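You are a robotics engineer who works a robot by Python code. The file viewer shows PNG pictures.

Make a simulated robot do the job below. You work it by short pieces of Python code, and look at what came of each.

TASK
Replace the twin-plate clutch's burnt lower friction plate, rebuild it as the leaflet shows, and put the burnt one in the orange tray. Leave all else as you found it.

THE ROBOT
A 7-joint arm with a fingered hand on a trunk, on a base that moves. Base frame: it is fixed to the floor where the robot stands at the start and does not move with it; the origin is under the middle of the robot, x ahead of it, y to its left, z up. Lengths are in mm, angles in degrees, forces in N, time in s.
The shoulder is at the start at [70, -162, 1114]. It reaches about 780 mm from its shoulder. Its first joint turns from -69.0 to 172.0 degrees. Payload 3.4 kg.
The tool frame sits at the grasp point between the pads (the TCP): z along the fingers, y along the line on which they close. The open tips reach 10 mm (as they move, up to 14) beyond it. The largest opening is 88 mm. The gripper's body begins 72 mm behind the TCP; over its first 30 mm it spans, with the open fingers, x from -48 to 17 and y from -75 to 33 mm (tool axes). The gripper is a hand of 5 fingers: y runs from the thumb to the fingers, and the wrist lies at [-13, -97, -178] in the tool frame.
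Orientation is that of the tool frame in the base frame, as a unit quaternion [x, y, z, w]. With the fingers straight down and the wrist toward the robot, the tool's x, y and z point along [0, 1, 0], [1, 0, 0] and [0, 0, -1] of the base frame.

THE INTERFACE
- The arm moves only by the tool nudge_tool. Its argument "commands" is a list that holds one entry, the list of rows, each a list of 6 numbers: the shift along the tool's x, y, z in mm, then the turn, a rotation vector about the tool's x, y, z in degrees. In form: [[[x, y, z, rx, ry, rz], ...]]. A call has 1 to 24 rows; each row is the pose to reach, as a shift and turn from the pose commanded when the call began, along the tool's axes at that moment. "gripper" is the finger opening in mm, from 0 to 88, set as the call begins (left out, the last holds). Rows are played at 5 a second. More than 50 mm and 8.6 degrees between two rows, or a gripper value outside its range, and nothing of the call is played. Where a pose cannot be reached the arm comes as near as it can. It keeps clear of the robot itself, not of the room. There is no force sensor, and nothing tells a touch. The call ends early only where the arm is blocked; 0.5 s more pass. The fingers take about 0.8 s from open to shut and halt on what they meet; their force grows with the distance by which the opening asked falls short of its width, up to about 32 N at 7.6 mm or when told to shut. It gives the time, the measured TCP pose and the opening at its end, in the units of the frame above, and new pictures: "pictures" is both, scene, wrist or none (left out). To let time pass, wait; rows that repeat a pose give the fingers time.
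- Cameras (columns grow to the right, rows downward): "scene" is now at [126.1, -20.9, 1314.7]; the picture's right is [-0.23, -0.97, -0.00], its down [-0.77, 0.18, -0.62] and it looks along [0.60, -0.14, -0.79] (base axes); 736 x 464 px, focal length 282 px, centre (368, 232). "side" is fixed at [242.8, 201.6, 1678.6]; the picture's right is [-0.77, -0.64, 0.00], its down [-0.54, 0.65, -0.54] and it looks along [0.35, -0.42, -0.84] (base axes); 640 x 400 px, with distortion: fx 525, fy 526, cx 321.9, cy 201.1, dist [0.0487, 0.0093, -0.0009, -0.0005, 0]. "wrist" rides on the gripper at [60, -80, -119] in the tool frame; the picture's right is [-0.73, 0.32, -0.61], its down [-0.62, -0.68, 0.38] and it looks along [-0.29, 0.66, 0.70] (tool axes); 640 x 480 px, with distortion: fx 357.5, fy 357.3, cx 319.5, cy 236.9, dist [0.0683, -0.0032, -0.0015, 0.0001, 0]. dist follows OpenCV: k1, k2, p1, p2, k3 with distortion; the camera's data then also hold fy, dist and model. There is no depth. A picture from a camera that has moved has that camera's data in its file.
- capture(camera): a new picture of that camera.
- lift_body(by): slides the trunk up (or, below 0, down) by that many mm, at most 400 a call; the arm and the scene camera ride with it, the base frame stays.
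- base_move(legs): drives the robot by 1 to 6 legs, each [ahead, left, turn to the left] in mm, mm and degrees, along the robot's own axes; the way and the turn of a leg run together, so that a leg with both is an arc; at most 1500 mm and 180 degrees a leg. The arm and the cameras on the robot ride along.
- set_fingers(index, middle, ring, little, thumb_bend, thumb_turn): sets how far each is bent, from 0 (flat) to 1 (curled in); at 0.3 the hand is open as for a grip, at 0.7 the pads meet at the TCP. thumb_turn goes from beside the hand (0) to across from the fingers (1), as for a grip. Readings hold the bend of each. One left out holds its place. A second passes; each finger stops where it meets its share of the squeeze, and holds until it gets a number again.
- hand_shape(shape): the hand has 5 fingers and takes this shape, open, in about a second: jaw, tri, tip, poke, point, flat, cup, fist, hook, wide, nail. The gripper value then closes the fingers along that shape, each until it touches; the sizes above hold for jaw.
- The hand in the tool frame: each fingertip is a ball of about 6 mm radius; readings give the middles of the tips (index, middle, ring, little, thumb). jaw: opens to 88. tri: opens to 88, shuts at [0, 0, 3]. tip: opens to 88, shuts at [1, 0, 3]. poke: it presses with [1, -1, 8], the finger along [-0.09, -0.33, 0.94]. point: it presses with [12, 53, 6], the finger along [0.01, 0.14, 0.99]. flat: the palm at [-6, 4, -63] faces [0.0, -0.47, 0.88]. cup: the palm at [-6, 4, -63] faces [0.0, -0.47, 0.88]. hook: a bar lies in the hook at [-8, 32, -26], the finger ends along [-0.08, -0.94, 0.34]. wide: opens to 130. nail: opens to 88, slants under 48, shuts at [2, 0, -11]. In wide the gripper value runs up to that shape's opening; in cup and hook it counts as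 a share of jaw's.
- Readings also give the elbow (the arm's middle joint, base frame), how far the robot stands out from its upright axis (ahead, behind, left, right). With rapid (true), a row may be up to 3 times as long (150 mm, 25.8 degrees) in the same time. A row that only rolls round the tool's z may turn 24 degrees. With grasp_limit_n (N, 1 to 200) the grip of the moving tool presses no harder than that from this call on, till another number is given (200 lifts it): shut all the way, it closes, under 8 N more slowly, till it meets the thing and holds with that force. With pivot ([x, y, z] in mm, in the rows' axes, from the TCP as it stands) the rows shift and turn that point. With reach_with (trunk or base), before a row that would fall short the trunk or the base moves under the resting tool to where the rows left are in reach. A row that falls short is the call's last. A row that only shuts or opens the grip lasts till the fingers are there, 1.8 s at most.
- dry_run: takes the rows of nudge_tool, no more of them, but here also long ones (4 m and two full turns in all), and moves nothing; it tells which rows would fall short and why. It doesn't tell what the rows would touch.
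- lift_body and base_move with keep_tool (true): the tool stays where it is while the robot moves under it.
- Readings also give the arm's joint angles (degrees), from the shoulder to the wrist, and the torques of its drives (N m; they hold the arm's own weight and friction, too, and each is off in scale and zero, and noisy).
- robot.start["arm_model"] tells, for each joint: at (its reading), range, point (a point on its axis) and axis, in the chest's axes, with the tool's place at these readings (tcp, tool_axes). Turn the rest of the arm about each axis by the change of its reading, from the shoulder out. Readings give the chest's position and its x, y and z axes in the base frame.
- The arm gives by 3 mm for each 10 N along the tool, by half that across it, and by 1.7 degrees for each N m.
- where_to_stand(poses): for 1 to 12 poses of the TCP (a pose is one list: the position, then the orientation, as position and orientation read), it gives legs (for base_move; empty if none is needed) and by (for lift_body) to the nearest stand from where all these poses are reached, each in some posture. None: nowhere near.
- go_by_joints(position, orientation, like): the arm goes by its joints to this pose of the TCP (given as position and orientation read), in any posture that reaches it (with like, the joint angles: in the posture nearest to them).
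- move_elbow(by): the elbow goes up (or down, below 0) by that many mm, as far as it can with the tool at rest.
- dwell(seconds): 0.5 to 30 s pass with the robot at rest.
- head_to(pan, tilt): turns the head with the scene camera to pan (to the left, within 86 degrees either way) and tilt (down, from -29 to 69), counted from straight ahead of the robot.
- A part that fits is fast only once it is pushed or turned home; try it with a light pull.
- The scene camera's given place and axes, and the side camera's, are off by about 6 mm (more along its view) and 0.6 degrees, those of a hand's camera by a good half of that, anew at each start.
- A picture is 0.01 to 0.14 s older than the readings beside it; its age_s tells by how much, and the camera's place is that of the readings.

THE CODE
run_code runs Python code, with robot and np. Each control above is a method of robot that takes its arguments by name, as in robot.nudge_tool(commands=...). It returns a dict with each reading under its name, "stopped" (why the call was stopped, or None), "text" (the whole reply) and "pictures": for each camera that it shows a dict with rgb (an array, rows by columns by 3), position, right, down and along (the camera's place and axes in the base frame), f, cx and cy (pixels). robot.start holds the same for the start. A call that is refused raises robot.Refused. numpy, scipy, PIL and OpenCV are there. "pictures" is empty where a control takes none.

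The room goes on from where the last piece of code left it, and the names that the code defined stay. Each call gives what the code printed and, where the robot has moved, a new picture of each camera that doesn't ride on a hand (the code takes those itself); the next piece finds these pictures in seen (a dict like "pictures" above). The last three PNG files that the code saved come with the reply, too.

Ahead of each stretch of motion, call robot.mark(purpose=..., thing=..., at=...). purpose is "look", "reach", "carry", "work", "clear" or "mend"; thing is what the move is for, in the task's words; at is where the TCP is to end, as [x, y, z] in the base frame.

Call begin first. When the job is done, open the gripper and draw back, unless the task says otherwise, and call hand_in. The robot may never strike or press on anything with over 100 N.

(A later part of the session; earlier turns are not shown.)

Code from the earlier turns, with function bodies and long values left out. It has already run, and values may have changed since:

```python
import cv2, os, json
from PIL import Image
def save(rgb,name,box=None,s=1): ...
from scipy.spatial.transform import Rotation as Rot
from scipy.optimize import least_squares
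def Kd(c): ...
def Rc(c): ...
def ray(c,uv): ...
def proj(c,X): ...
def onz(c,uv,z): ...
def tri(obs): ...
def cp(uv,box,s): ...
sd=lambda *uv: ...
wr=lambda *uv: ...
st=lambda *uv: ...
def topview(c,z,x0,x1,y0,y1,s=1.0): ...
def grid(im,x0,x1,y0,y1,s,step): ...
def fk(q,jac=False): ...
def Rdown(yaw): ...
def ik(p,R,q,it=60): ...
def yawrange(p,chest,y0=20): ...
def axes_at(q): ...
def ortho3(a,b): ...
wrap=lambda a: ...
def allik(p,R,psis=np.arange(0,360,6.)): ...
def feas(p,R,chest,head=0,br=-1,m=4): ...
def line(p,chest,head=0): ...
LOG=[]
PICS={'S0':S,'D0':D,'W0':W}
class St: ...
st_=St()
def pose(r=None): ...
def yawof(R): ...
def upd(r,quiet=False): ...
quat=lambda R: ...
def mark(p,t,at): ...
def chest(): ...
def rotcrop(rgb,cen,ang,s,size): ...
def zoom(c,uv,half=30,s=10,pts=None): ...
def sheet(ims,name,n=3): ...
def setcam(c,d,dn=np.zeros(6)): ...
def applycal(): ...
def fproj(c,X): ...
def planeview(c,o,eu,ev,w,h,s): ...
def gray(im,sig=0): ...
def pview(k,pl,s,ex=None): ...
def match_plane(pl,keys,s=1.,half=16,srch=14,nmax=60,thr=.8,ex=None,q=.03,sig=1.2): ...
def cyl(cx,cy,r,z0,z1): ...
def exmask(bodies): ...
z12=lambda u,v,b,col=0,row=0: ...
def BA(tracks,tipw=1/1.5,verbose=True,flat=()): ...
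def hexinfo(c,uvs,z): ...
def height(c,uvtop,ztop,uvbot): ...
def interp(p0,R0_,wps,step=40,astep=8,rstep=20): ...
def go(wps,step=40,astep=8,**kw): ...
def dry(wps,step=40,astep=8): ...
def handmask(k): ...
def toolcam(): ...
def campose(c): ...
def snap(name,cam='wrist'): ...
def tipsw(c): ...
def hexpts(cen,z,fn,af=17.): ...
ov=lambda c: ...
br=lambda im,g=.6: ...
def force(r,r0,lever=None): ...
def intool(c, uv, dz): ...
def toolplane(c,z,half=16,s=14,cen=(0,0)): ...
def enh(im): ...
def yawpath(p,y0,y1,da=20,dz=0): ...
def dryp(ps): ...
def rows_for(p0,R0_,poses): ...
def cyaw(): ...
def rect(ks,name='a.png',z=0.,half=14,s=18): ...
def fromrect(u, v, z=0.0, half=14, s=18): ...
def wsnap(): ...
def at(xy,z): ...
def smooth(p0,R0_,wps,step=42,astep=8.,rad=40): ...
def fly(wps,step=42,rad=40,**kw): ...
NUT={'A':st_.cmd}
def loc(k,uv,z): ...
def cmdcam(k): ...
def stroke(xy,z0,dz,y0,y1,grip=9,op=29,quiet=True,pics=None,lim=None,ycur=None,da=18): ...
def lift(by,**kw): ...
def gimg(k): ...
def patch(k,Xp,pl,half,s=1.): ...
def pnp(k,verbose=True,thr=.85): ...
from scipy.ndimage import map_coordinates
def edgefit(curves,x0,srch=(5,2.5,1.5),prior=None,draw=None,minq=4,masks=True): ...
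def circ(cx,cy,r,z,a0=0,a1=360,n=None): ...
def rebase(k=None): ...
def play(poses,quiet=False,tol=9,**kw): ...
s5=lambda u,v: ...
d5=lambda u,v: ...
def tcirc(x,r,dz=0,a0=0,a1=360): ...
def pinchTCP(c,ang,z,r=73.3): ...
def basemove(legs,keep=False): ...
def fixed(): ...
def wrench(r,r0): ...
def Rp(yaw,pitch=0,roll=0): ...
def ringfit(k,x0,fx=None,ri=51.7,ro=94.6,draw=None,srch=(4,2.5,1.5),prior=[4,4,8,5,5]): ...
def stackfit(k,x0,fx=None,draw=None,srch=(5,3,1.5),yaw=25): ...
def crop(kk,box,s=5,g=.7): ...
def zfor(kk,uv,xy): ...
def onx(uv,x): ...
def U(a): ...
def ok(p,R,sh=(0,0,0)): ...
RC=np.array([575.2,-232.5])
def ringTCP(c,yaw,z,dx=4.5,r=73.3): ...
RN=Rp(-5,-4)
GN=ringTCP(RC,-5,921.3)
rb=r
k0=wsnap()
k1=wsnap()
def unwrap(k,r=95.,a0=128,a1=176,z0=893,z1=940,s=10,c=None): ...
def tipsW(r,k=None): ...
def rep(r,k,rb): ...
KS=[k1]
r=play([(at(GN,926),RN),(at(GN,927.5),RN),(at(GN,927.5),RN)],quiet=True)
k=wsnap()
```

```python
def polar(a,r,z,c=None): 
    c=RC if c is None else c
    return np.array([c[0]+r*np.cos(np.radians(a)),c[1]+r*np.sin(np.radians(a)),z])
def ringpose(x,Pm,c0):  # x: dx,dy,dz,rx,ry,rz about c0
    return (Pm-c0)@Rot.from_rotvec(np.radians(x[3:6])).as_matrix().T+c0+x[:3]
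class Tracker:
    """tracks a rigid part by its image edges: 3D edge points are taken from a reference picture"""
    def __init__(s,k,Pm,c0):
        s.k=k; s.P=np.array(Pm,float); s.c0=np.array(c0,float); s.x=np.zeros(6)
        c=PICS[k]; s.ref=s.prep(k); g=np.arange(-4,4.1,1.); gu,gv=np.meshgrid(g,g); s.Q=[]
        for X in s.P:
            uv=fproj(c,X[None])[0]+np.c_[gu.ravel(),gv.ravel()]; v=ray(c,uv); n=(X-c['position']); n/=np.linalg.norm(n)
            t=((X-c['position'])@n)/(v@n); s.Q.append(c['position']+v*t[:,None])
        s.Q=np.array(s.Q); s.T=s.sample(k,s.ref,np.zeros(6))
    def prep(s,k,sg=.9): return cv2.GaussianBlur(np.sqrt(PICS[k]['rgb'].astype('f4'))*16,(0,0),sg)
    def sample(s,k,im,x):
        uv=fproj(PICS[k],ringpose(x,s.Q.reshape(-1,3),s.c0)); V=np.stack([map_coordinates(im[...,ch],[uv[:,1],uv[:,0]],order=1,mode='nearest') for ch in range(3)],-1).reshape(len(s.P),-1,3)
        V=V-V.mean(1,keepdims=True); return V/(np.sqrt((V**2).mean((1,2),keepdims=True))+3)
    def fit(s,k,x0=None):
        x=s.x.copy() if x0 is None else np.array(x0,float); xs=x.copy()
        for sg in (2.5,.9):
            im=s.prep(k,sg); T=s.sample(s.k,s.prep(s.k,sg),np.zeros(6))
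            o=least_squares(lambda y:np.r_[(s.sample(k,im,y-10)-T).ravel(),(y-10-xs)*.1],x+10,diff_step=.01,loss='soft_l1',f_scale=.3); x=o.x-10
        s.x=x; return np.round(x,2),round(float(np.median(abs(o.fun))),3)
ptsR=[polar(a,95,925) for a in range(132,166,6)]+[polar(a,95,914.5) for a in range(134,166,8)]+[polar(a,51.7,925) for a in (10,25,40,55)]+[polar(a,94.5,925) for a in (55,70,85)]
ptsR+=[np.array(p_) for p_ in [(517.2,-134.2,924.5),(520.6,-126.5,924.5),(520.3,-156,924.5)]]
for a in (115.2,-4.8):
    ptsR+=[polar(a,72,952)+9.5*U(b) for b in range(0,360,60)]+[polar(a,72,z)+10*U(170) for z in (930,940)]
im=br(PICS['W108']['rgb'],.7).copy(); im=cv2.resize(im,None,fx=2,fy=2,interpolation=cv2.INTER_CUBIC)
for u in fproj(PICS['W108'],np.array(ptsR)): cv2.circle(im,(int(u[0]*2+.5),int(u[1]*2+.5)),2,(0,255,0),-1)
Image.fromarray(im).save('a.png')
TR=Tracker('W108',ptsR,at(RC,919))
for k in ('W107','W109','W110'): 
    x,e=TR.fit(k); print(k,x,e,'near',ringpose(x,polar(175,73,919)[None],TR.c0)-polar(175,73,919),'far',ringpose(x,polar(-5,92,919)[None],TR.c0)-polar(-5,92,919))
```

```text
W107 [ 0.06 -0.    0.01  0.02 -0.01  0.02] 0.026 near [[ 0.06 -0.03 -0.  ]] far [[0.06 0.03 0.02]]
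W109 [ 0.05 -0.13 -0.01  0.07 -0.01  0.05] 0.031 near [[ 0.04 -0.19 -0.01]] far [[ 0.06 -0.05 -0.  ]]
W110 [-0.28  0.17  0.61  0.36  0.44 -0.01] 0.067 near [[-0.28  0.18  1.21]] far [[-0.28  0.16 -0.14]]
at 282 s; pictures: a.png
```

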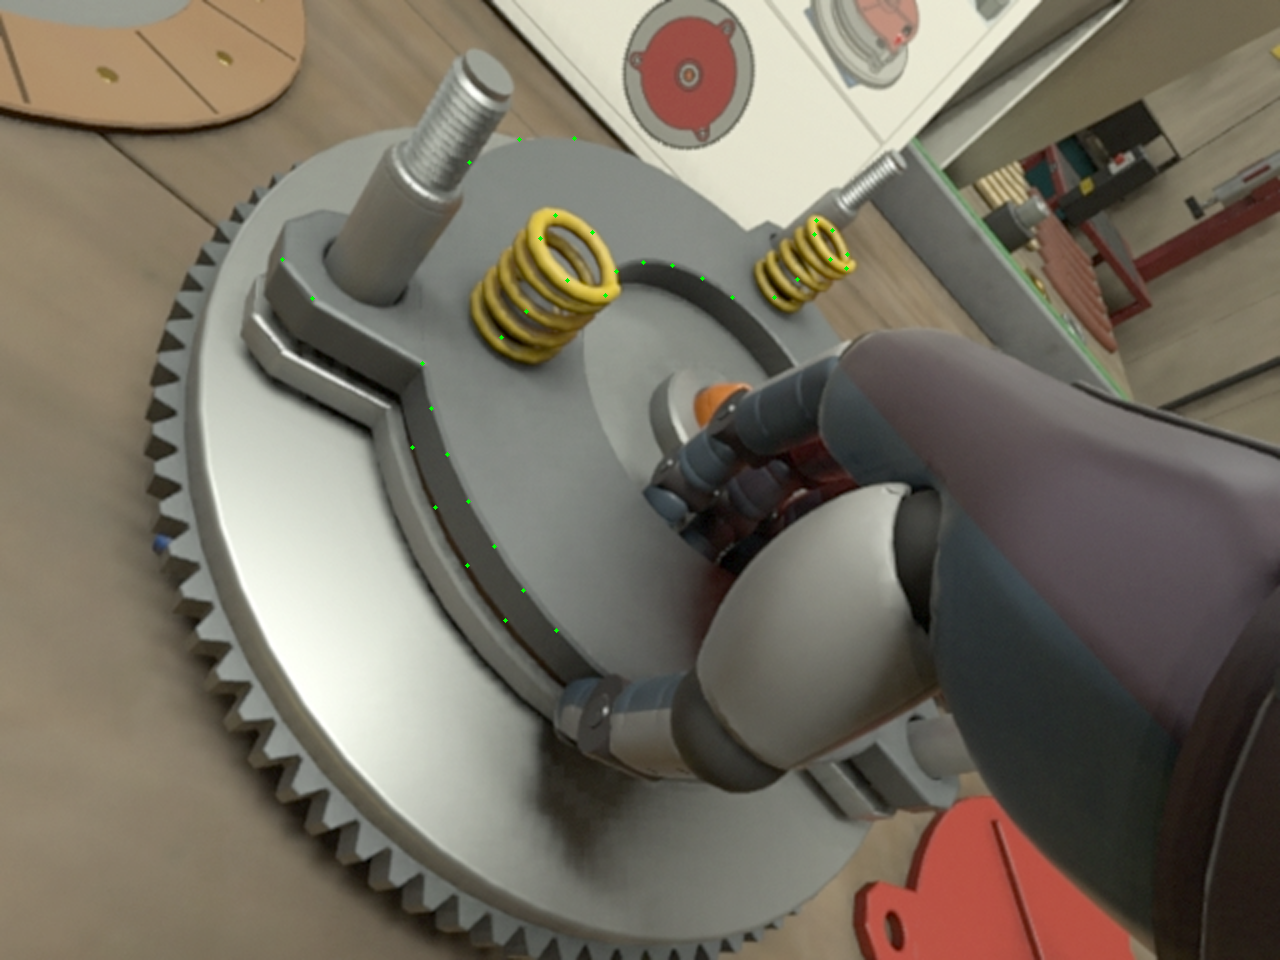

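```python
def repR(r,k):
    pnp(k,False); rep(r,k,rb); x,e=TR.fit(k)
    n=ringpose(x,polar(175,73,919)[None],TR.c0)[0]-polar(175,73,919); f=ringpose(x,polar(-5,92,919)[None],TR.c0)[0]-polar(-5,92,919)
    T=tipsW(r,k); Rr=Rot.from_rotvec(np.radians(x[3:])).as_matrix(); Tl=(T-TR.c0-x[:3])@Rr+TR.c0
    print('   ring',x,e,'near %.1f far %.1f'%(n[2],f[2]),'| tips on ring: rho',np.round(np.linalg.norm(Tl[:,:2]-RC,axis=1),1),'z',np.round(Tl[:,2],1),'t',r['time'])
r=play([(at(GN,929.5),RN),(at(GN,931.5),RN),(at(GN,931.5),RN)],quiet=True); k=wsnap(); repR(r,k); KS.append(k)
sheet([unwrap(k) for k in KS[-3:]],'b.png',3)
```

```text
W111 lag [-0.7  0.5  4.3] F [ 1.2 -1.9 10.6] gap 32.0 rho [49.2 48.4 48.2 62.4 97.5] z [925.6 924.4 929.4 938.9 922.2]
   ring [-0.4   0.02  2.6   0.64  1.5   0.04] 0.068 near 4.6 far 0.1 | tips on ring: rho [48.9 48.1 48.  62.3 97.1] z [921.6 920.6 925.8 935.1 916.9] t 283.1
at 283 s; pictures: scene, side, b.png
```

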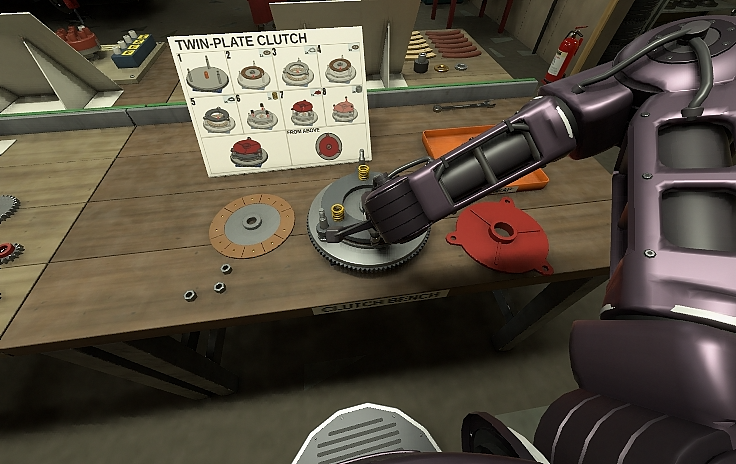

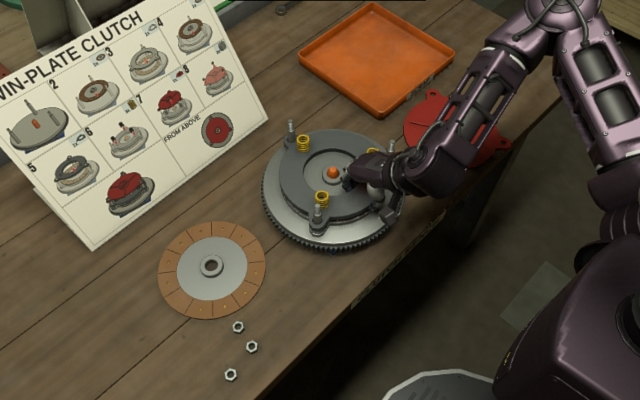

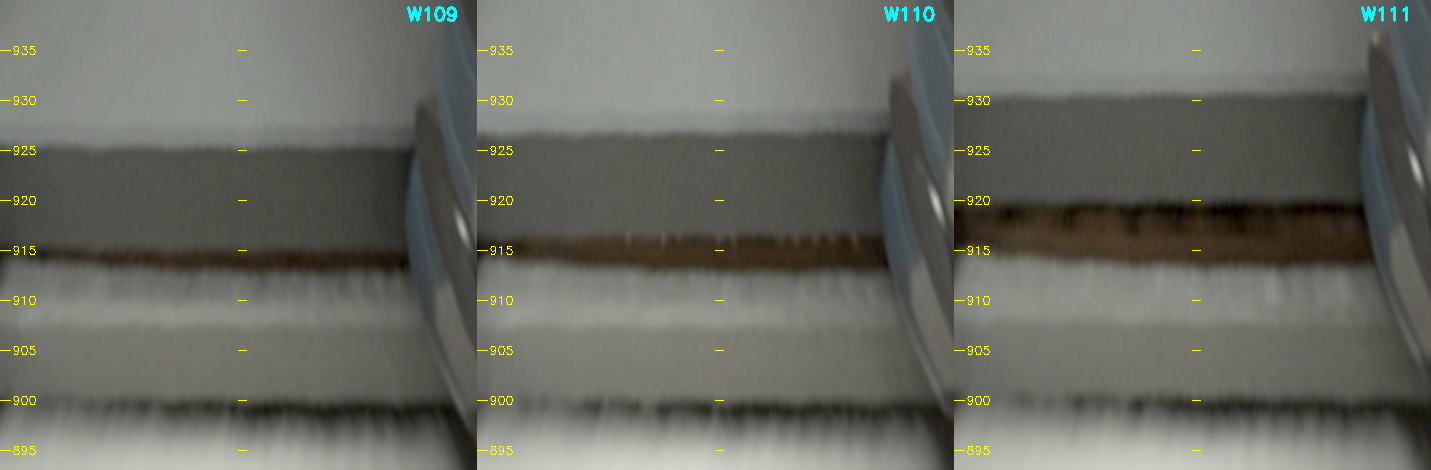

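```python
for i in range(2):
    r=upd(robot.dwell(seconds=1.5),True); k=wsnap(); repR(r,k); KS.append(k); print(r['fingertips'])
```

```text
W112 lag [-0.7  0.5  4.4] F [ 0.5 -1.5 10.6] gap 32.0 rho [49.2 48.3 48.2 62.4 97.4] z [925.4 924.3 929.2 938.7 922.1]
   ring [-0.32  0.02  2.49  0.64  1.47  0.03] 0.068 near 4.4 far 0.0 | tips on ring: rho [48.9 48.1 48.  62.4 97.1] z [921.6 920.6 925.7 935.1 917. ] t 284.6
[[4.0, 23.9, 3.2], [-10.0, 24.3, 4.4], [-23.6, 28.5, -0.2], [-35.5, 19.3, -10.3], [-0.6, -25.1, 3.4]]
W113 lag [-0.8  0.4  4.4] F [ 0.4 -2.2 10.2] gap 31.9 rho [48.6 48.2 48.  62.2 97.3] z [923.6 925.  929.3 938.8 922.1]
   ring [-0.31 -0.07  2.46  0.61  1.46  0.05] 0.063 near 4.4 far 0.0 | tips on ring: rho [48.4 48.  47.9 62.2 97. ] z [919.8 921.3 925.8 935.2 917.1] t 286.1
[[4.7, 24.4, 5.1], [-8.9, 24.3, 3.8], [-23.6, 28.5, -0.2], [-35.5, 19.3, -10.3], [-0.6, -25.1, 3.4]]
at 286 s; pictures: scene, side
```

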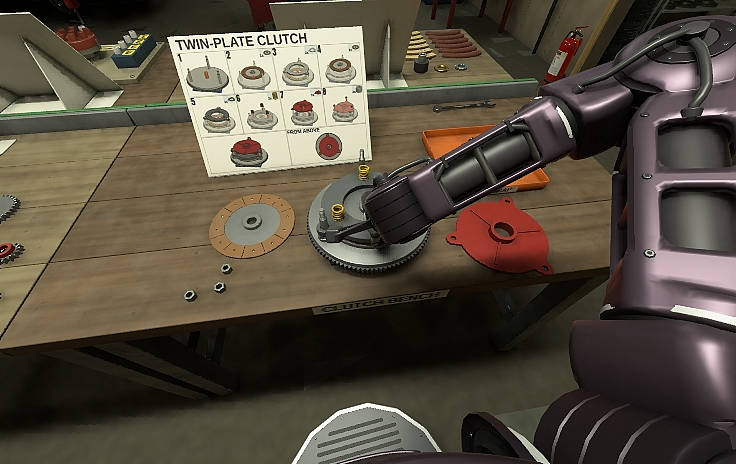

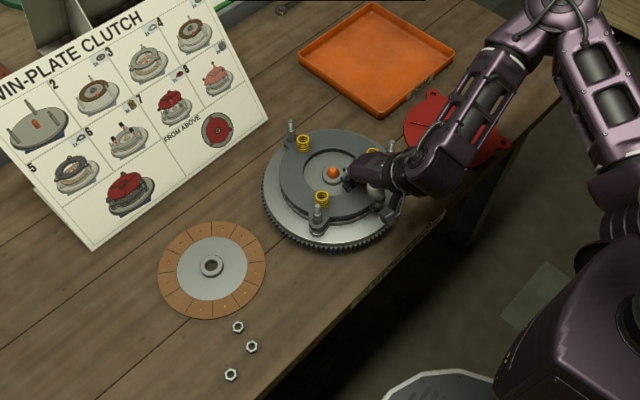

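```python
def pitchabout(piv,deg,cmd=None,shift=(0,0,0)):
    """turn the commanded pose about the tool x axis through the tool point piv"""
    p,R=st_.cmd if cmd is None else cmd; piv=np.array(piv,float); R2=R@Rot.from_rotvec(np.radians([deg,0,0])).as_matrix()
    return (p+R@piv-R2@piv+np.array(shift,float),R2)
mark('work','pressure plate',st_.cmd[0])
r=play([st_.cmd]*4,quiet=True,grasp_limit_n=27); k=wsnap(); repR(r,k); KS.append(k); print(r['fingertips'])
r=play([pitchabout((0,-22,3),a) for a in (-1.5,-3,-4,-4)],quiet=True); k=wsnap(); repR(r,k); KS.append(k); print(r['fingertips'],wrench(r,rb)[0])
sheet([crop(k,(230,190,410,420),4) for k in KS[-2:]],'b.png',2)
```

```text
W114 lag [-0.9  0.5  4.8] F [ 0.5 -0.5 10.4] gap 29.6 rho [49.7 49.1 47.5 62.4 97.2] z [923.9 924.4 927.9 938.4 921.7]
   ring [-0.31  0.21  2.11  0.54  1.34 -0.02] 0.069 near 3.9 far -0.1 | tips on ring: rho [49.4 48.9 47.4 62.5 96.9] z [920.6 921.2 924.9 935.2 917.2] t 287.0
[[4.8, 23.2, 4.4], [-8.7, 23.3, 3.9], [-22.6, 28.7, 0.8], [-35.5, 19.3, -10.3], [-0.6, -25.1, 3.4]]
W115 lag [-0.7  0.9  4. ] F [-0.7 -1.3 11.9] gap 29.2 rho [49.  49.5 48.2 63.6 97.4] z [927.9 928.2 931.9 941.8 922.4]
   ring [-0.36 -0.09  2.84  0.78  1.74  0.07] 0.091 near 5.1 far -0.1 | tips on ring: rho [48.9 49.3 48.1 63.6 97. ] z [923.5 923.9 927.9 937.6 916.5] t 288.1
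[[5.0, 24.3, 4.3], [-8.7, 23.3, 3.9], [-22.6, 28.7, 0.8], [-35.5, 19.3, -10.3], [-0.6, -25.1, 3.4]] [-2.37 -2.44  9.11  0.42 -1.24  0.23]
at 288 s; pictures: scene, side, b.png
```

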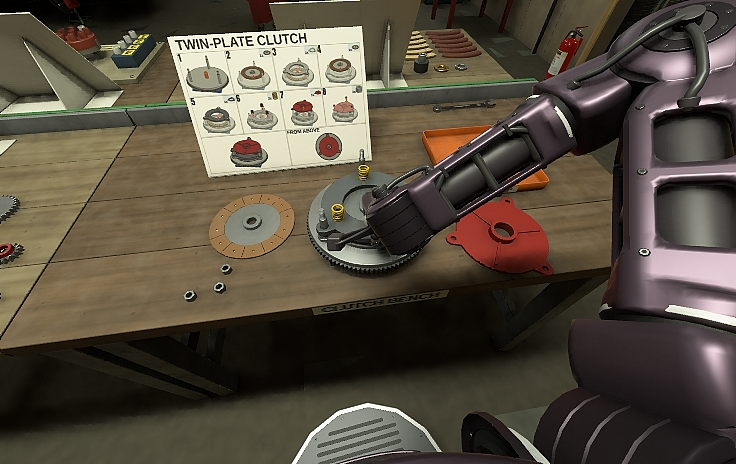

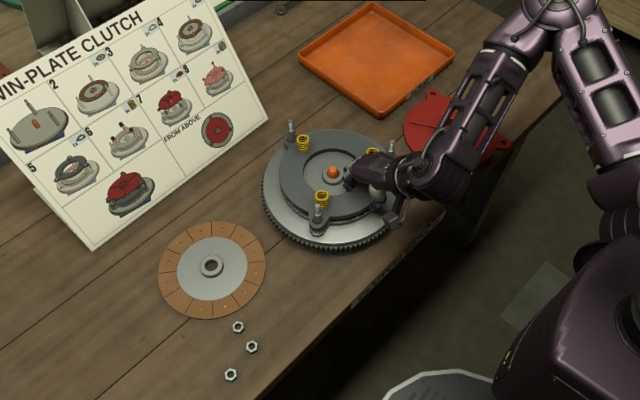

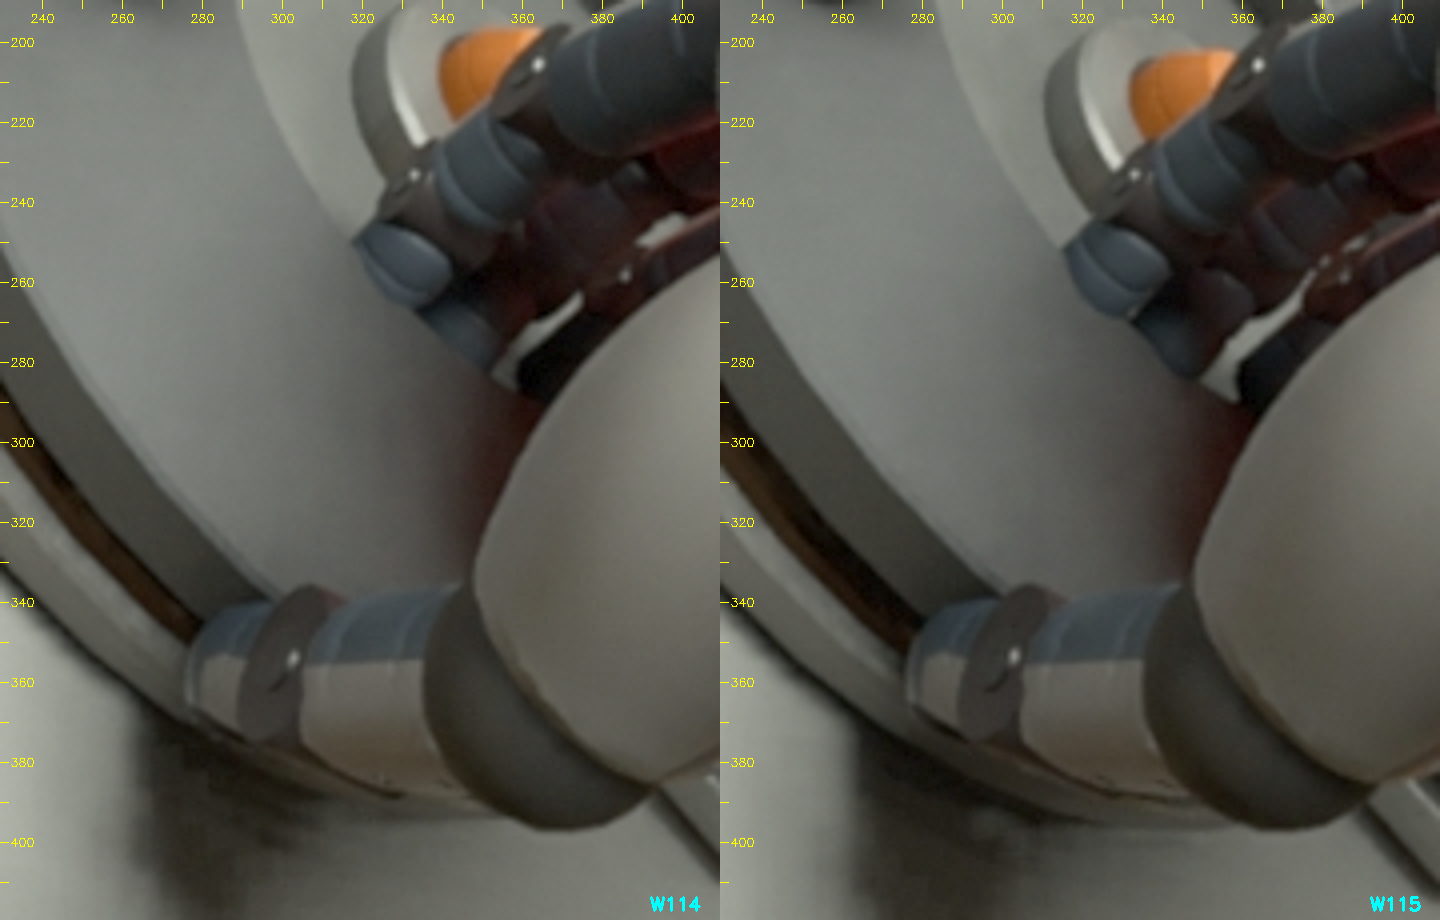

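```python
for L in LOG[-11:]:
    print(L['time'],np.round(np.array(L['joint torques'])-np.array(rb['joint torques']),2),np.round(wrench(L,rb)[0],2))
for k in KS: 
    p,R=campose(PICS[k]); print(k,np.round(np.degrees(Rot.from_matrix(PICS[k]['cmd'][1].T@R).as_rotvec()),2))
q=np.array(st_.r['joint angles']); p,R,J,_=fk(q,True); J=J*180/np.pi; J[:3]/=1000; J[3:]/=200; print(np.round(J,3))
```

```text
276.3 [ 0.04  0.53 -0.28  0.23 -0.1  -0.06  0.1 ] [-1.41 -2.22 -0.75  0.41 -0.45  0.15]
277.2 [-0.09  0.16 -0.03 -0.12 -0.07 -0.06  0.06] [ 0.16 -0.32 -0.46  0.06 -0.12 -0.03]
278.8 [0. 0. 0. 0. 0. 0. 0.] [0. 0. 0. 0. 0. 0.]
281.0 [ 0.41  0.22 -0.07  0.54  0.12  0.23  0.09] [-1.69 -1.65  1.46  0.46  0.04  0.21]
281.7 [ 2.21  0.91  1.25 -0.1  -0.48 -0.2   0.1 ] [-0.87 -3.31  6.31  0.58 -0.02  0.3 ]
282.5 [ 4.34  1.14  2.35 -0.68 -1.17 -0.55  0.14] [-0.23 -4.09 10.63  0.63 -0.25  0.34]
283.1 [ 4.32  0.76  2.28 -1.05 -1.39 -0.67  0.23] [ 0.47 -2.38  8.96  0.35 -0.59  0.07]
284.6 [ 4.17  0.54  2.24 -0.7  -1.4  -0.64  0.22] [-0.69 -1.87  8.54  0.28 -0.83  0.04]
286.1 [ 3.77  0.95  2.2  -0.71 -1.36 -0.8   0.21] [-1.04 -2.85  8.22  0.34 -0.93  0.06]
287.0 [ 4.19  0.19  2.39 -0.62 -1.4  -0.45  0.2 ] [-0.37 -0.76  8.56  0.21 -0.7   0.05]
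288.1 [ 4.25  0.58  2.46 -0.34 -1.65 -0.85  0.2 ] [-2.37 -2.44  9.11  0.42 -1.24  0.23]
W108 [-0.05 -0.27 -0.03]
W109 [ 0.19 -0.21 -0.08]
W110 [ 0.22 -0.19 -0.1 ]
W111 [ 0.31 -0.19 -0.13]
W112 [ 0.32 -0.2  -0.1 ]
W113 [ 0.23 -0.17 -0.13]
W114 [ 0.22 -0.25  0.09]
W115 [ 0.59 -0.03 -0.08]
[[ 0.21  0.06  0.1  -0.35 -0.14 -0.07  0.01]
 [ 0.   -0.25  0.27  0.11 -0.08  0.18  0.03]
 [ 0.37  0.03  0.26 -0.05 -0.1  -0.05  0.01]
 [ 0.    0.41  0.73  0.03 -0.1   0.66  0.7 ]
 [-1.   -0.   -0.6   0.51  0.86  0.43 -0.06]
 [ 0.   -0.91  0.33  0.86 -0.5   0.61 -0.71]]
at 288 s; pictures: none, as the robot has not moved
```

```python
def okl(p,ys,sh=(0,0,0),th=0): return ''.join(ok(p,Rp(y,th),sh) for y in ys)
ys=list(range(-60,131,15)); print(ys)
for sh in [(0,0,0),(30,60,0),(47,100,0),(47,100,60),(47,160,0)]:
    print(sh)
    for nm,p,th in [('park lo',(532,180,868),0),('park hi',(532,180,1000),0),('nutC2',(495,243,861),0),('cen',(575,-232,923),0),('cen hi',(575,-232,1010),0),('hook+12',(640,-161,912),12),('hook-10',(640,-161,928),-10),('cover',(485,-503,885),0),('tray',(720,-565,870),0),('new',(638,16,863),0)]:
        print('  %-8s'%nm,okl(p,ys,sh,th))
```

```text
[-60, -45, -30, -15, 0, 15, 30, 45, 60, 75, 90, 105, 120]
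(0, 0, 0)
  park lo  XXXXXX.....XX
  park hi  XXXXXX.....XX
  nutC2    XXXXXXXXXXXXX
  cen      .............
  cen hi   .............
  hook+12  .............
  hook-10  ............X
  cover    ............X
  tray     ....XXXXXXXXX
  new      XX.........XX
(30, 60, 0)
  park lo  XXXX.........
  park hi  XXXX.........
  nutC2    XXXXXX......X
  cen      .............
  cen hi   .............
  hook+12  .............
  hook-10  ............X
  cover    ...........XX
  tray     ....XXXXXXXXX
  new      .............
(47, 100, 0)
  park lo  XXX..........
  park hi  XXX..........
  nutC2    XXXXX.......X
  cen      .............
  cen hi   .............
  hook+12  .............
  hook-10  ............X
  cover    ..........XXX
  tray     ...XXXXXXXXXX
  new      .............
(47, 100, 60)
  park lo  XXX..........
  park hi  XXX..........
  nutC2    XXXXX........
  cen      .............
  cen hi   .............
  hook+12  .............
  hook-10  ............X
  cover    ...........XX
  tray     XXXXXXXXXXXXX
  new      .........X...
(47, 160, 0)
  park lo  XX...........
  park hi  XX...........
  nutC2    XXXX.........
  cen      .............
  cen hi   ............X
  hook+12  .............
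  hook-10  ............X
  cover    .........XXXX
  tray     XXXXXXXXXXXXX
  new      .............
at 288 s; pictures: scene, side
```

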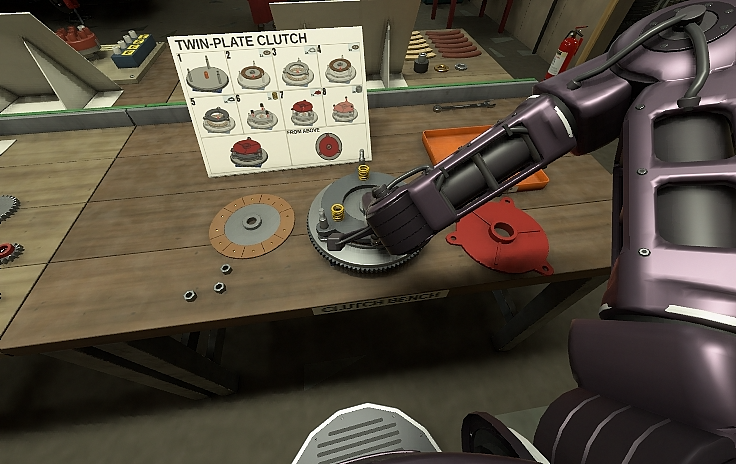

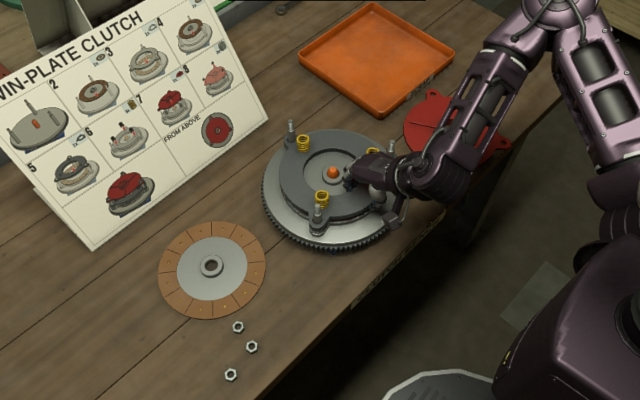

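```python
print({n:(v[0],yawof(v[1])) for n,v in NUT.items()})
p0,R0=st_.cmd
mark('clear','pressure plate',at(p0,1000))
r=play([(p0-[0,0,3],R0),(p0-[0,0,6],R0),(p0-[0,0,8.5],R0)],quiet=True)
r=play([st_.cmd],quiet=True,gripper=60)
r=fly([(at(p0,945),R0,12),(np.array([495,-215,1005.]),Rdown(0)),(np.array([450,-130,1000.]),Rdown(30))],step=36,rad=25)
mark('reach','nut',(490,73,861))
basemove([[47,100,0]])
r=upd(robot.hand_shape(shape='tip')); print(r['fingertips']); k=rebase(); fx=fixed()
save(br(PICS[k]['rgb'],.8),'b.png',None,1.5)
```

```text
{'A': (array([525. ,  65. , 860.7]), np.float64(74.0)), 'C': (array([489. ,  72. , 860.8]), np.float64(74.0)), 'B': (array([480. , 122. , 860.6]), np.float64(74.0))}
t=292.8 p [ 451.  -129.5 1001.3] yaw 30.0 z-ax [-0.16 -0.04] gap 59.5 q [125.4, 33.1, -117.8, 138.0, 64.7, -54.6, 85.6]  
   err [1.  0.5 1.3] [-0.04  0.16 -0.  ]
t=294.4 p [ 499.4  -31.4 1000.7] yaw 30.0 z-ax [-0.16 -0.04] gap 59.5 q [125.4, 33.1, -117.7, 138.0, 64.8, -54.6, 85.6]  
   base [110.  -22.3   0.2] err [ 4.84 -2.28  0.7 ]
t=295.2 p [499.4 -31.3 999.5] yaw 30.0 z-ax [-0.11 -0.2 ] gap 77.0 q [125.4, 33.1, -117.7, 138.0, 64.8, -54.6, 85.6]  
[[0.1, 49.2, 2.2], [-8.0, -3.5, -36.5], [-20.7, -6.1, -40.0], [-29.6, -8.0, -47.3], [-0.1, -48.9, 0.2]]
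W116 n 57 med 0.23 sg [0.3  0.29 0.21] tcp [ 499.16  -32.63 1001.13] -cmd [ 4.6  -3.51  1.13] rot [-0.02  0.28 -0.37]
at 297 s; pictures: scene, side, b.png
```

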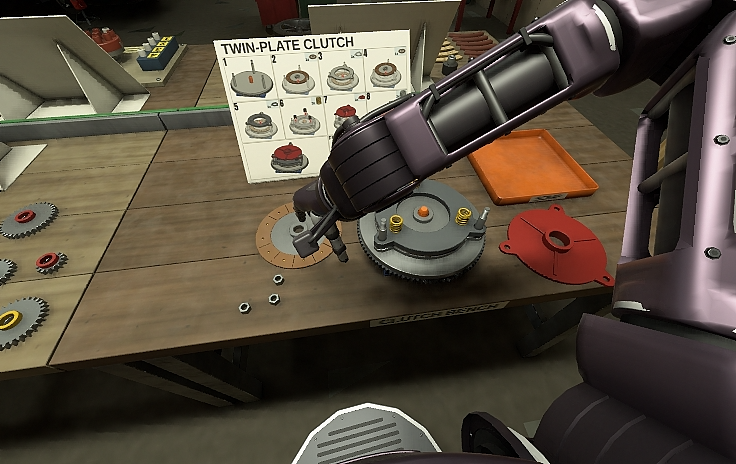

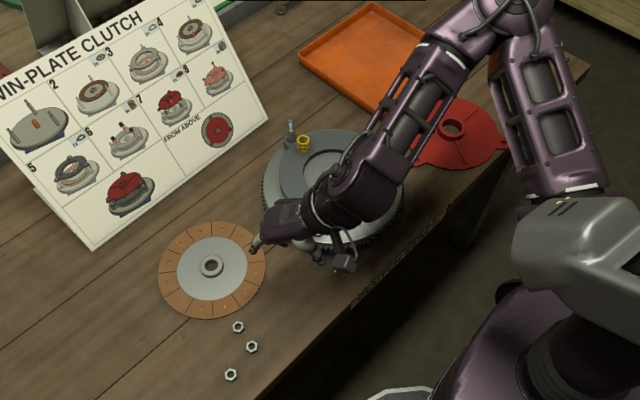

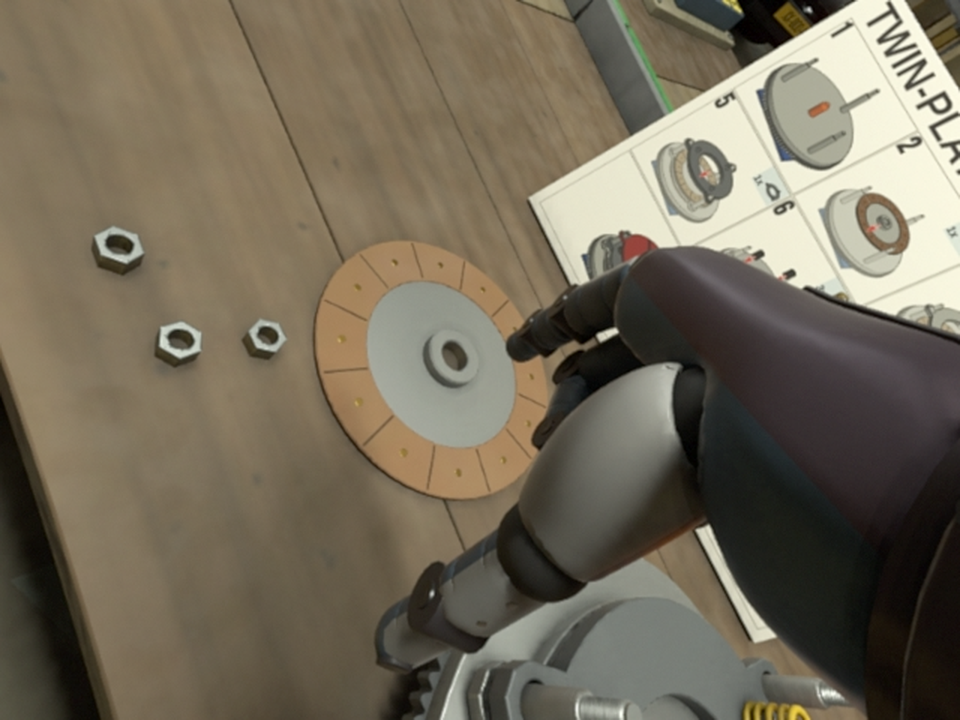

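```python
def hexedge(x,z,i,af=16.2):
    V=hexpts(x[:2],z,x[2],af); a,b=V[i],V[(i+1)%6]; t=np.linspace(.2,.8,5)[:,None]; return a+(b-a)*t
def nutfit(k,xy,z=862.,draw=None,fns=(0,20,40)):
    best=None
    for fn in fns:
        cur=[(k,lambda x,i=i:hexedge(x,z,i)) for i in range(6)]+[(k,lambda x:np.c_[x[0]+5.3*np.cos(np.linspace(0,6.28,16)),x[1]+5.3*np.sin(np.linspace(0,6.28,16)),np.full(16,z)])]
        x,info=edgefit(cur,[xy[0],xy[1],fn],srch=(3,2,1.5),prior=[3,3,20],masks=False)
        sc=sum(float(t.split(':')[1]) if ':' in t else 2 for t in info.split())
        if best is None or sc<best[0]: best=(sc,x,info)
    return np.round([best[1][0],best[1][1],best[1][2]%60],1),round(best[0],2)
def nutview(k,x,z=862.,h=16,s=12):
    im=br(topview(PICS[k],z,x[0]-h,x[0]+h,x[1]-h,x[1]+h,s),.8).copy()
    for v in hexpts(x[:2],z,x[2]): cv2.circle(im,(int((x[1]+h-v[1])*s),int((x[0]+h-v[0])*s)),2,(0,255,0),-1)
    cv2.drawMarker(im,(h*s,h*s),(0,255,0),0,10,1); return im
NP={}
for n,uv in (('B',(119/1.5,243/1.5)),('C',(180/1.5,340/1.5)),('A',(266/1.5,335/1.5))):
    xy=onz(PICS[k],np.array(uv),862)[:2]; NP[n],sc=nutfit(k,xy); print(n,xy,NP[n],sc)
sheet([nutview(k,NP[n]) for n in 'ABC'],'a.png',3)
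Image.fromarray(br(topview(PICS[fx[0]],850,380,860,-50,450,1.6),.8)).save('b.png')
```

```text
B [483.72 123.13] [483.5 122.6  54.2] 1.95
C [488.33  71.1 ] [488.6  71.6  33.9] 1.4
A [526.67  62.93] [527.2  62.8  59.5] 1.54
at 297 s; pictures: a.png, b.png
```

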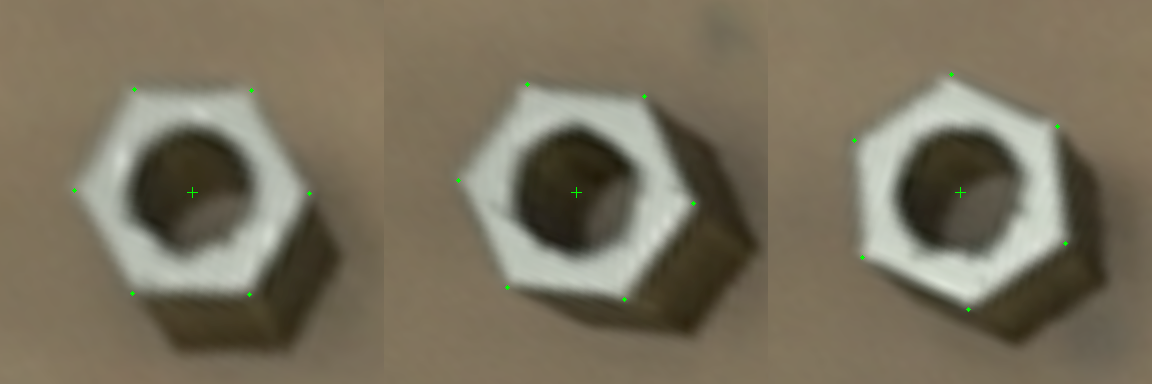

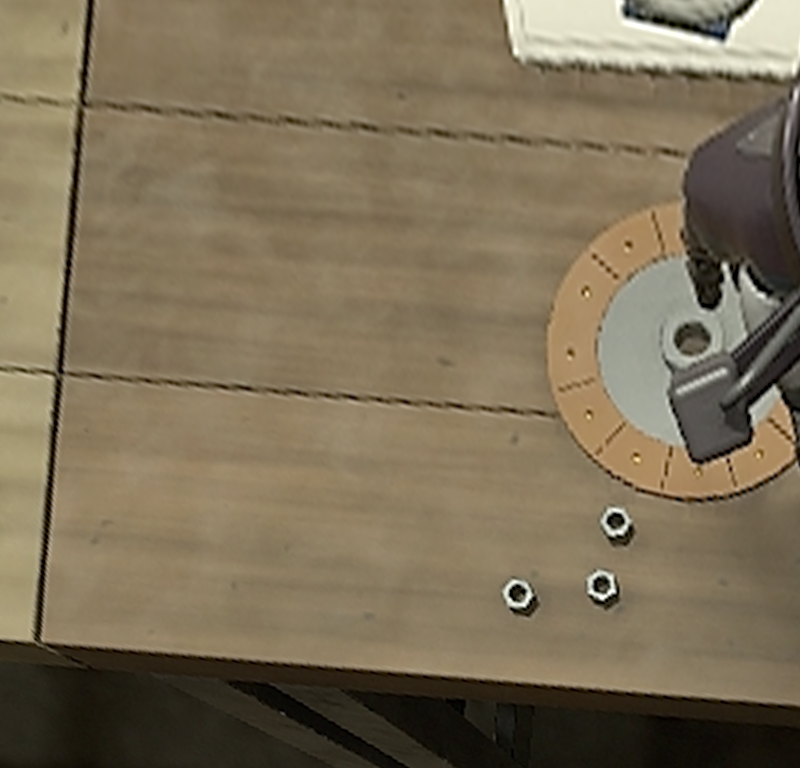

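```python
PK=NP['B'][:2]+73*U(50)[:2]; C2=PK+73*U(120)[:2]; print(PK,C2)
RCn=Rdown(93.9); mark('reach','nut',at(NP['C'][:2],861.2))
r=fly([(at(NP['C'][:2]+[2,-15],925),Rdown(85)),(at(NP['C'][:2],884),RCn)],gripper=29,rad=25); k=rebase(); print(r['fingertips'])
x,sc=nutfit(k,NP['C'][:2],fns=(NP['C'][2],)); print(x,sc)
sheet([nutview(k,x)],'a.png',1)
```

```text
[530.42 178.52] [493.92 241.74]
t=299.4 p [487.8  71.7 880.8] yaw 94.0 z-ax [-0.11 -0.  ] gap 29.4 q [104.3, 16.1, -123.2, 111.4, 99.4, -21.5, -8.5]  
   err [-0.8  0.1 -3.2] [-0.    0.11  0.11]
W117 pnp: only 1
from readings [-1.18  1.75 -2.74]
[[0.1, 19.2, 2.9], [-7.1, -4.0, -40.4], [-20.9, -6.3, -45.8], [-30.0, -6.8, -51.8], [-0.7, -21.3, 1.4]]
[489.9  71.5  30.2] 5.2
at 299 s; pictures: scene, side, a.png
```

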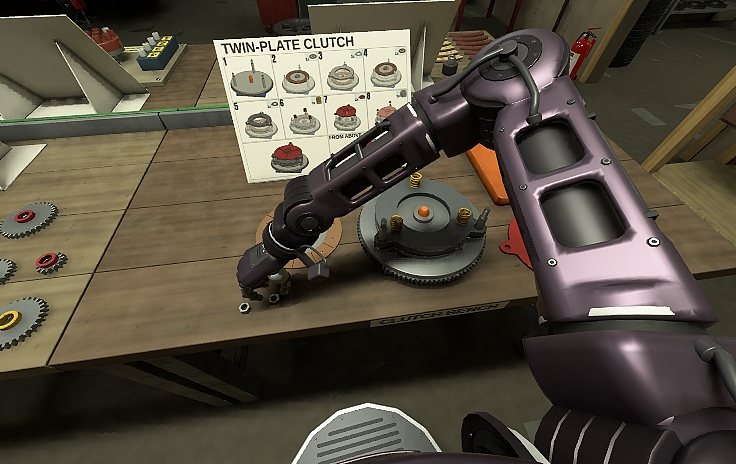

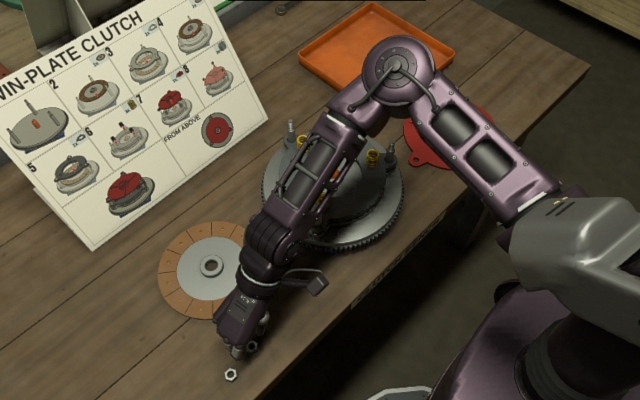

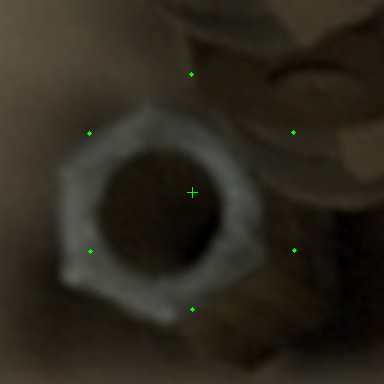

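```python
rb=st_.r
r=go([(np.array([488.3,74.2,867]),RCn),(np.array([488.3,74.2,861.5]),RCn)],step=15); k0=wsnap(); print(force(r,rb)[0])
r=play([st_.cmd],gripper=10,grasp_limit_n=6); k1=wsnap(); print(r['fingertips'])
rect([k0,k1],'a.png',z=0.,half=20,s=14)
```

```text
t=300.2 p [490.8  74.2 863.8] yaw 93.8 z-ax [ 0.12 -0.11] gap 29.4 q [102.4, 14.5, -125.6, 109.5, 97.1, -18.9, -7.8]  
   err [2.5 0.  2.3] [-0.11 -0.12 -0.12]
[ 0.68  0.51 -0.96]
t=301.6 p [490.8  74.3 864. ] yaw 93.8 z-ax [ 0.12 -0.11] gap 14.9 q [102.5, 14.5, -125.6, 109.6, 97.0, -18.8, -7.7]  
   err [2.5 0.1 2.5] [-0.11 -0.12 -0.12]
[[0.5, 11.2, 3.1], [-7.6, -2.9, -42.9], [-21.2, -6.2, -48.7], [-30.4, -6.9, -55.7], [0.2, -12.4, 2.3]]
at 302 s; pictures: scene, side, a.png
```

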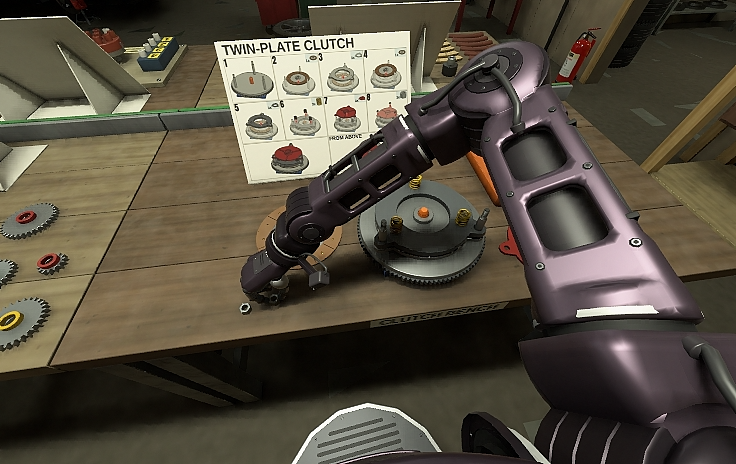

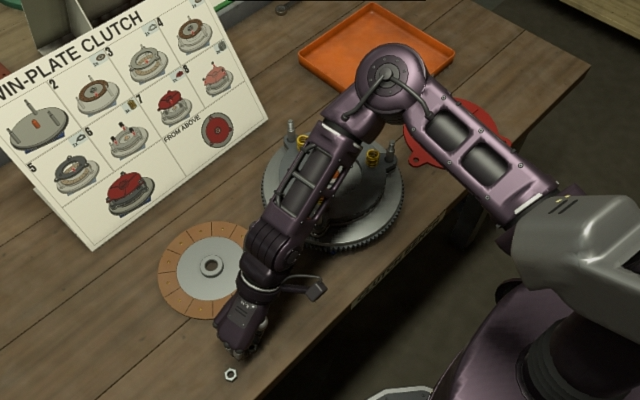

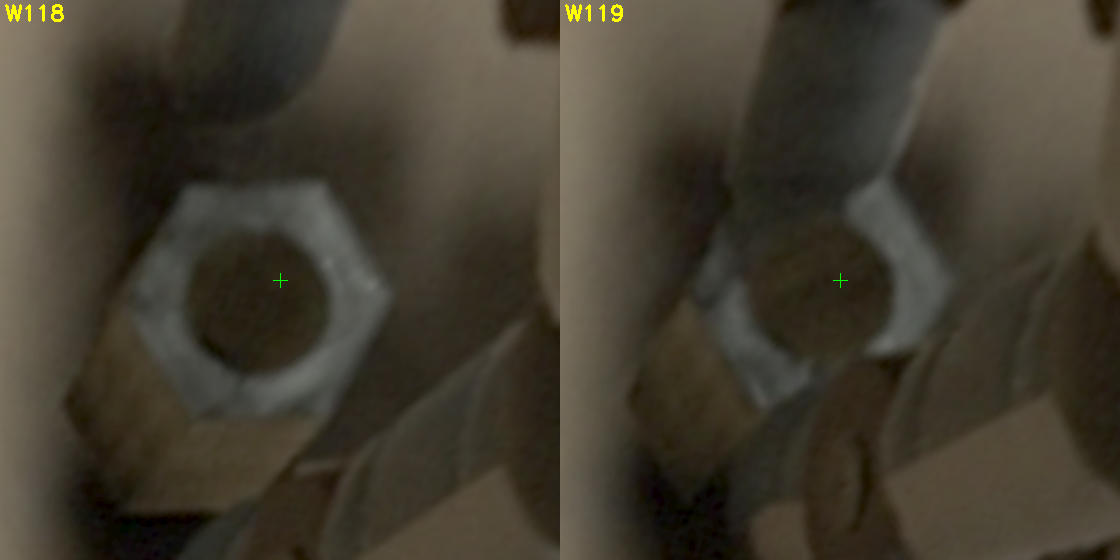

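```python
st_.cmd=(st_.cmd[0]+[2.5,0,2.4],st_.cmd[1]); p0=st_.cmd[0].copy()
RC2=Rdown(90); mark('carry','nut',at(C2,864))
r=fly([(p0+[0,0,10],RCn,10),(p0+[0,8,32],RCn),(at(C2-[0,10],896),RC2),(at(C2,872),RC2),(at(C2,863.6),RC2,5)],step=36,rad=15); k0=wsnap()
rect([k0],'a.png',z=0.,half=20,s=14)
```

```text
t=304.5 p [492.1 240.1 863.7] yaw 90.1 z-ax [ 0.34 -0.23] gap 14.5 q [85.7, -8.7, -104.5, 82.0, 85.8, -39.0, 2.4]  
   err [-1.82 -1.64  0.1 ] [-0.23 -0.34  0.11]
at 305 s; pictures: scene, side, a.png
```

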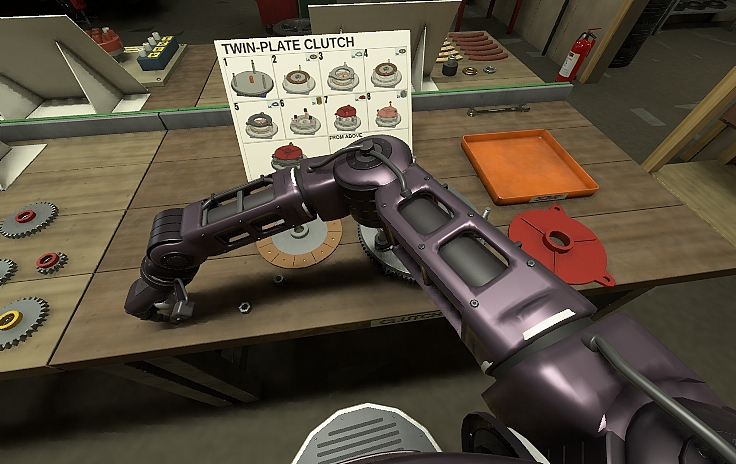

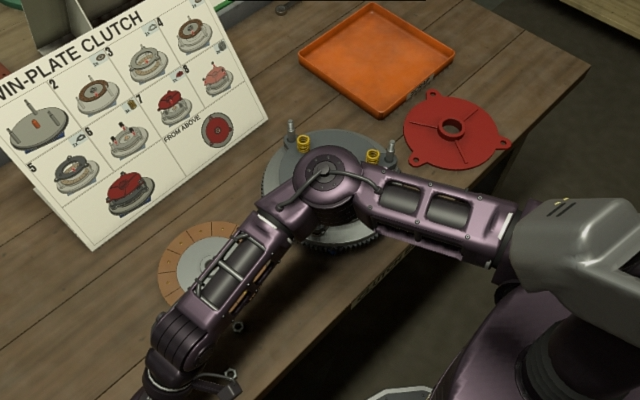

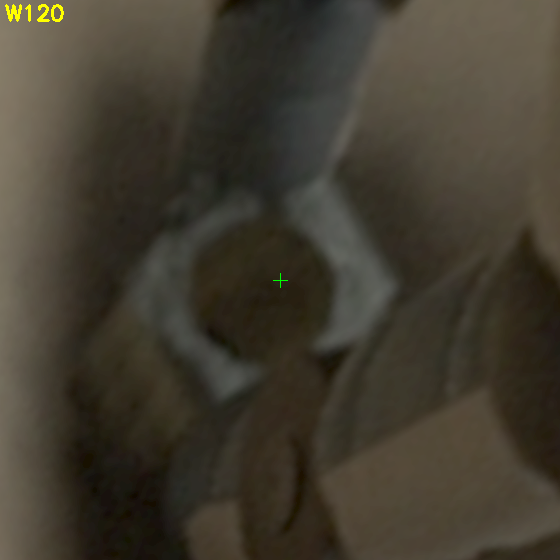

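```python
mark('clear','nut',at(C2,900))
r=play([st_.cmd],gripper=29,quiet=True)
RA=Rdown(59.5); XA=NP['A'][:2]; mark('reach','nut',at(XA,861.3))
r=fly([(at(C2,875),RC2,12),(at(C2+[3,-12],900),Rdown(88)),(at(XA+[-3,14],900),Rdown(62)),(at(XA,882),RA),(at(XA,872),RA,10)],step=36,rad=15); k=wsnap(); pnp(k)
x,sc=nutfit(k,XA,fns=(59.5,)); print(x,sc); rect([k],'b.png',z=10.,half=20,s=14)
sheet([nutview(k,x)],'a.png',1)
```

```text
t=308.5 p [526.8  61.6 870.5] yaw 59.5 z-ax [ 0.33 -0.09] gap 28.9 q [82.0, 24.5, -99.4, 115.7, 52.9, -52.5, 43.2]  
   err [-0.4 -1.2 -1.5] [-0.09 -0.33  0.01]
W121 n 6 med 0.28 sg [0.36 0.38 0.5 ] tcp [526.22  60.85 871.09] -cmd [-0.98 -1.95 -0.91] rot [-0.17 -0.25  0.02]
[527.4  63.2  59.6] 5.4
at 309 s; pictures: scene, side, b.png, a.png
```

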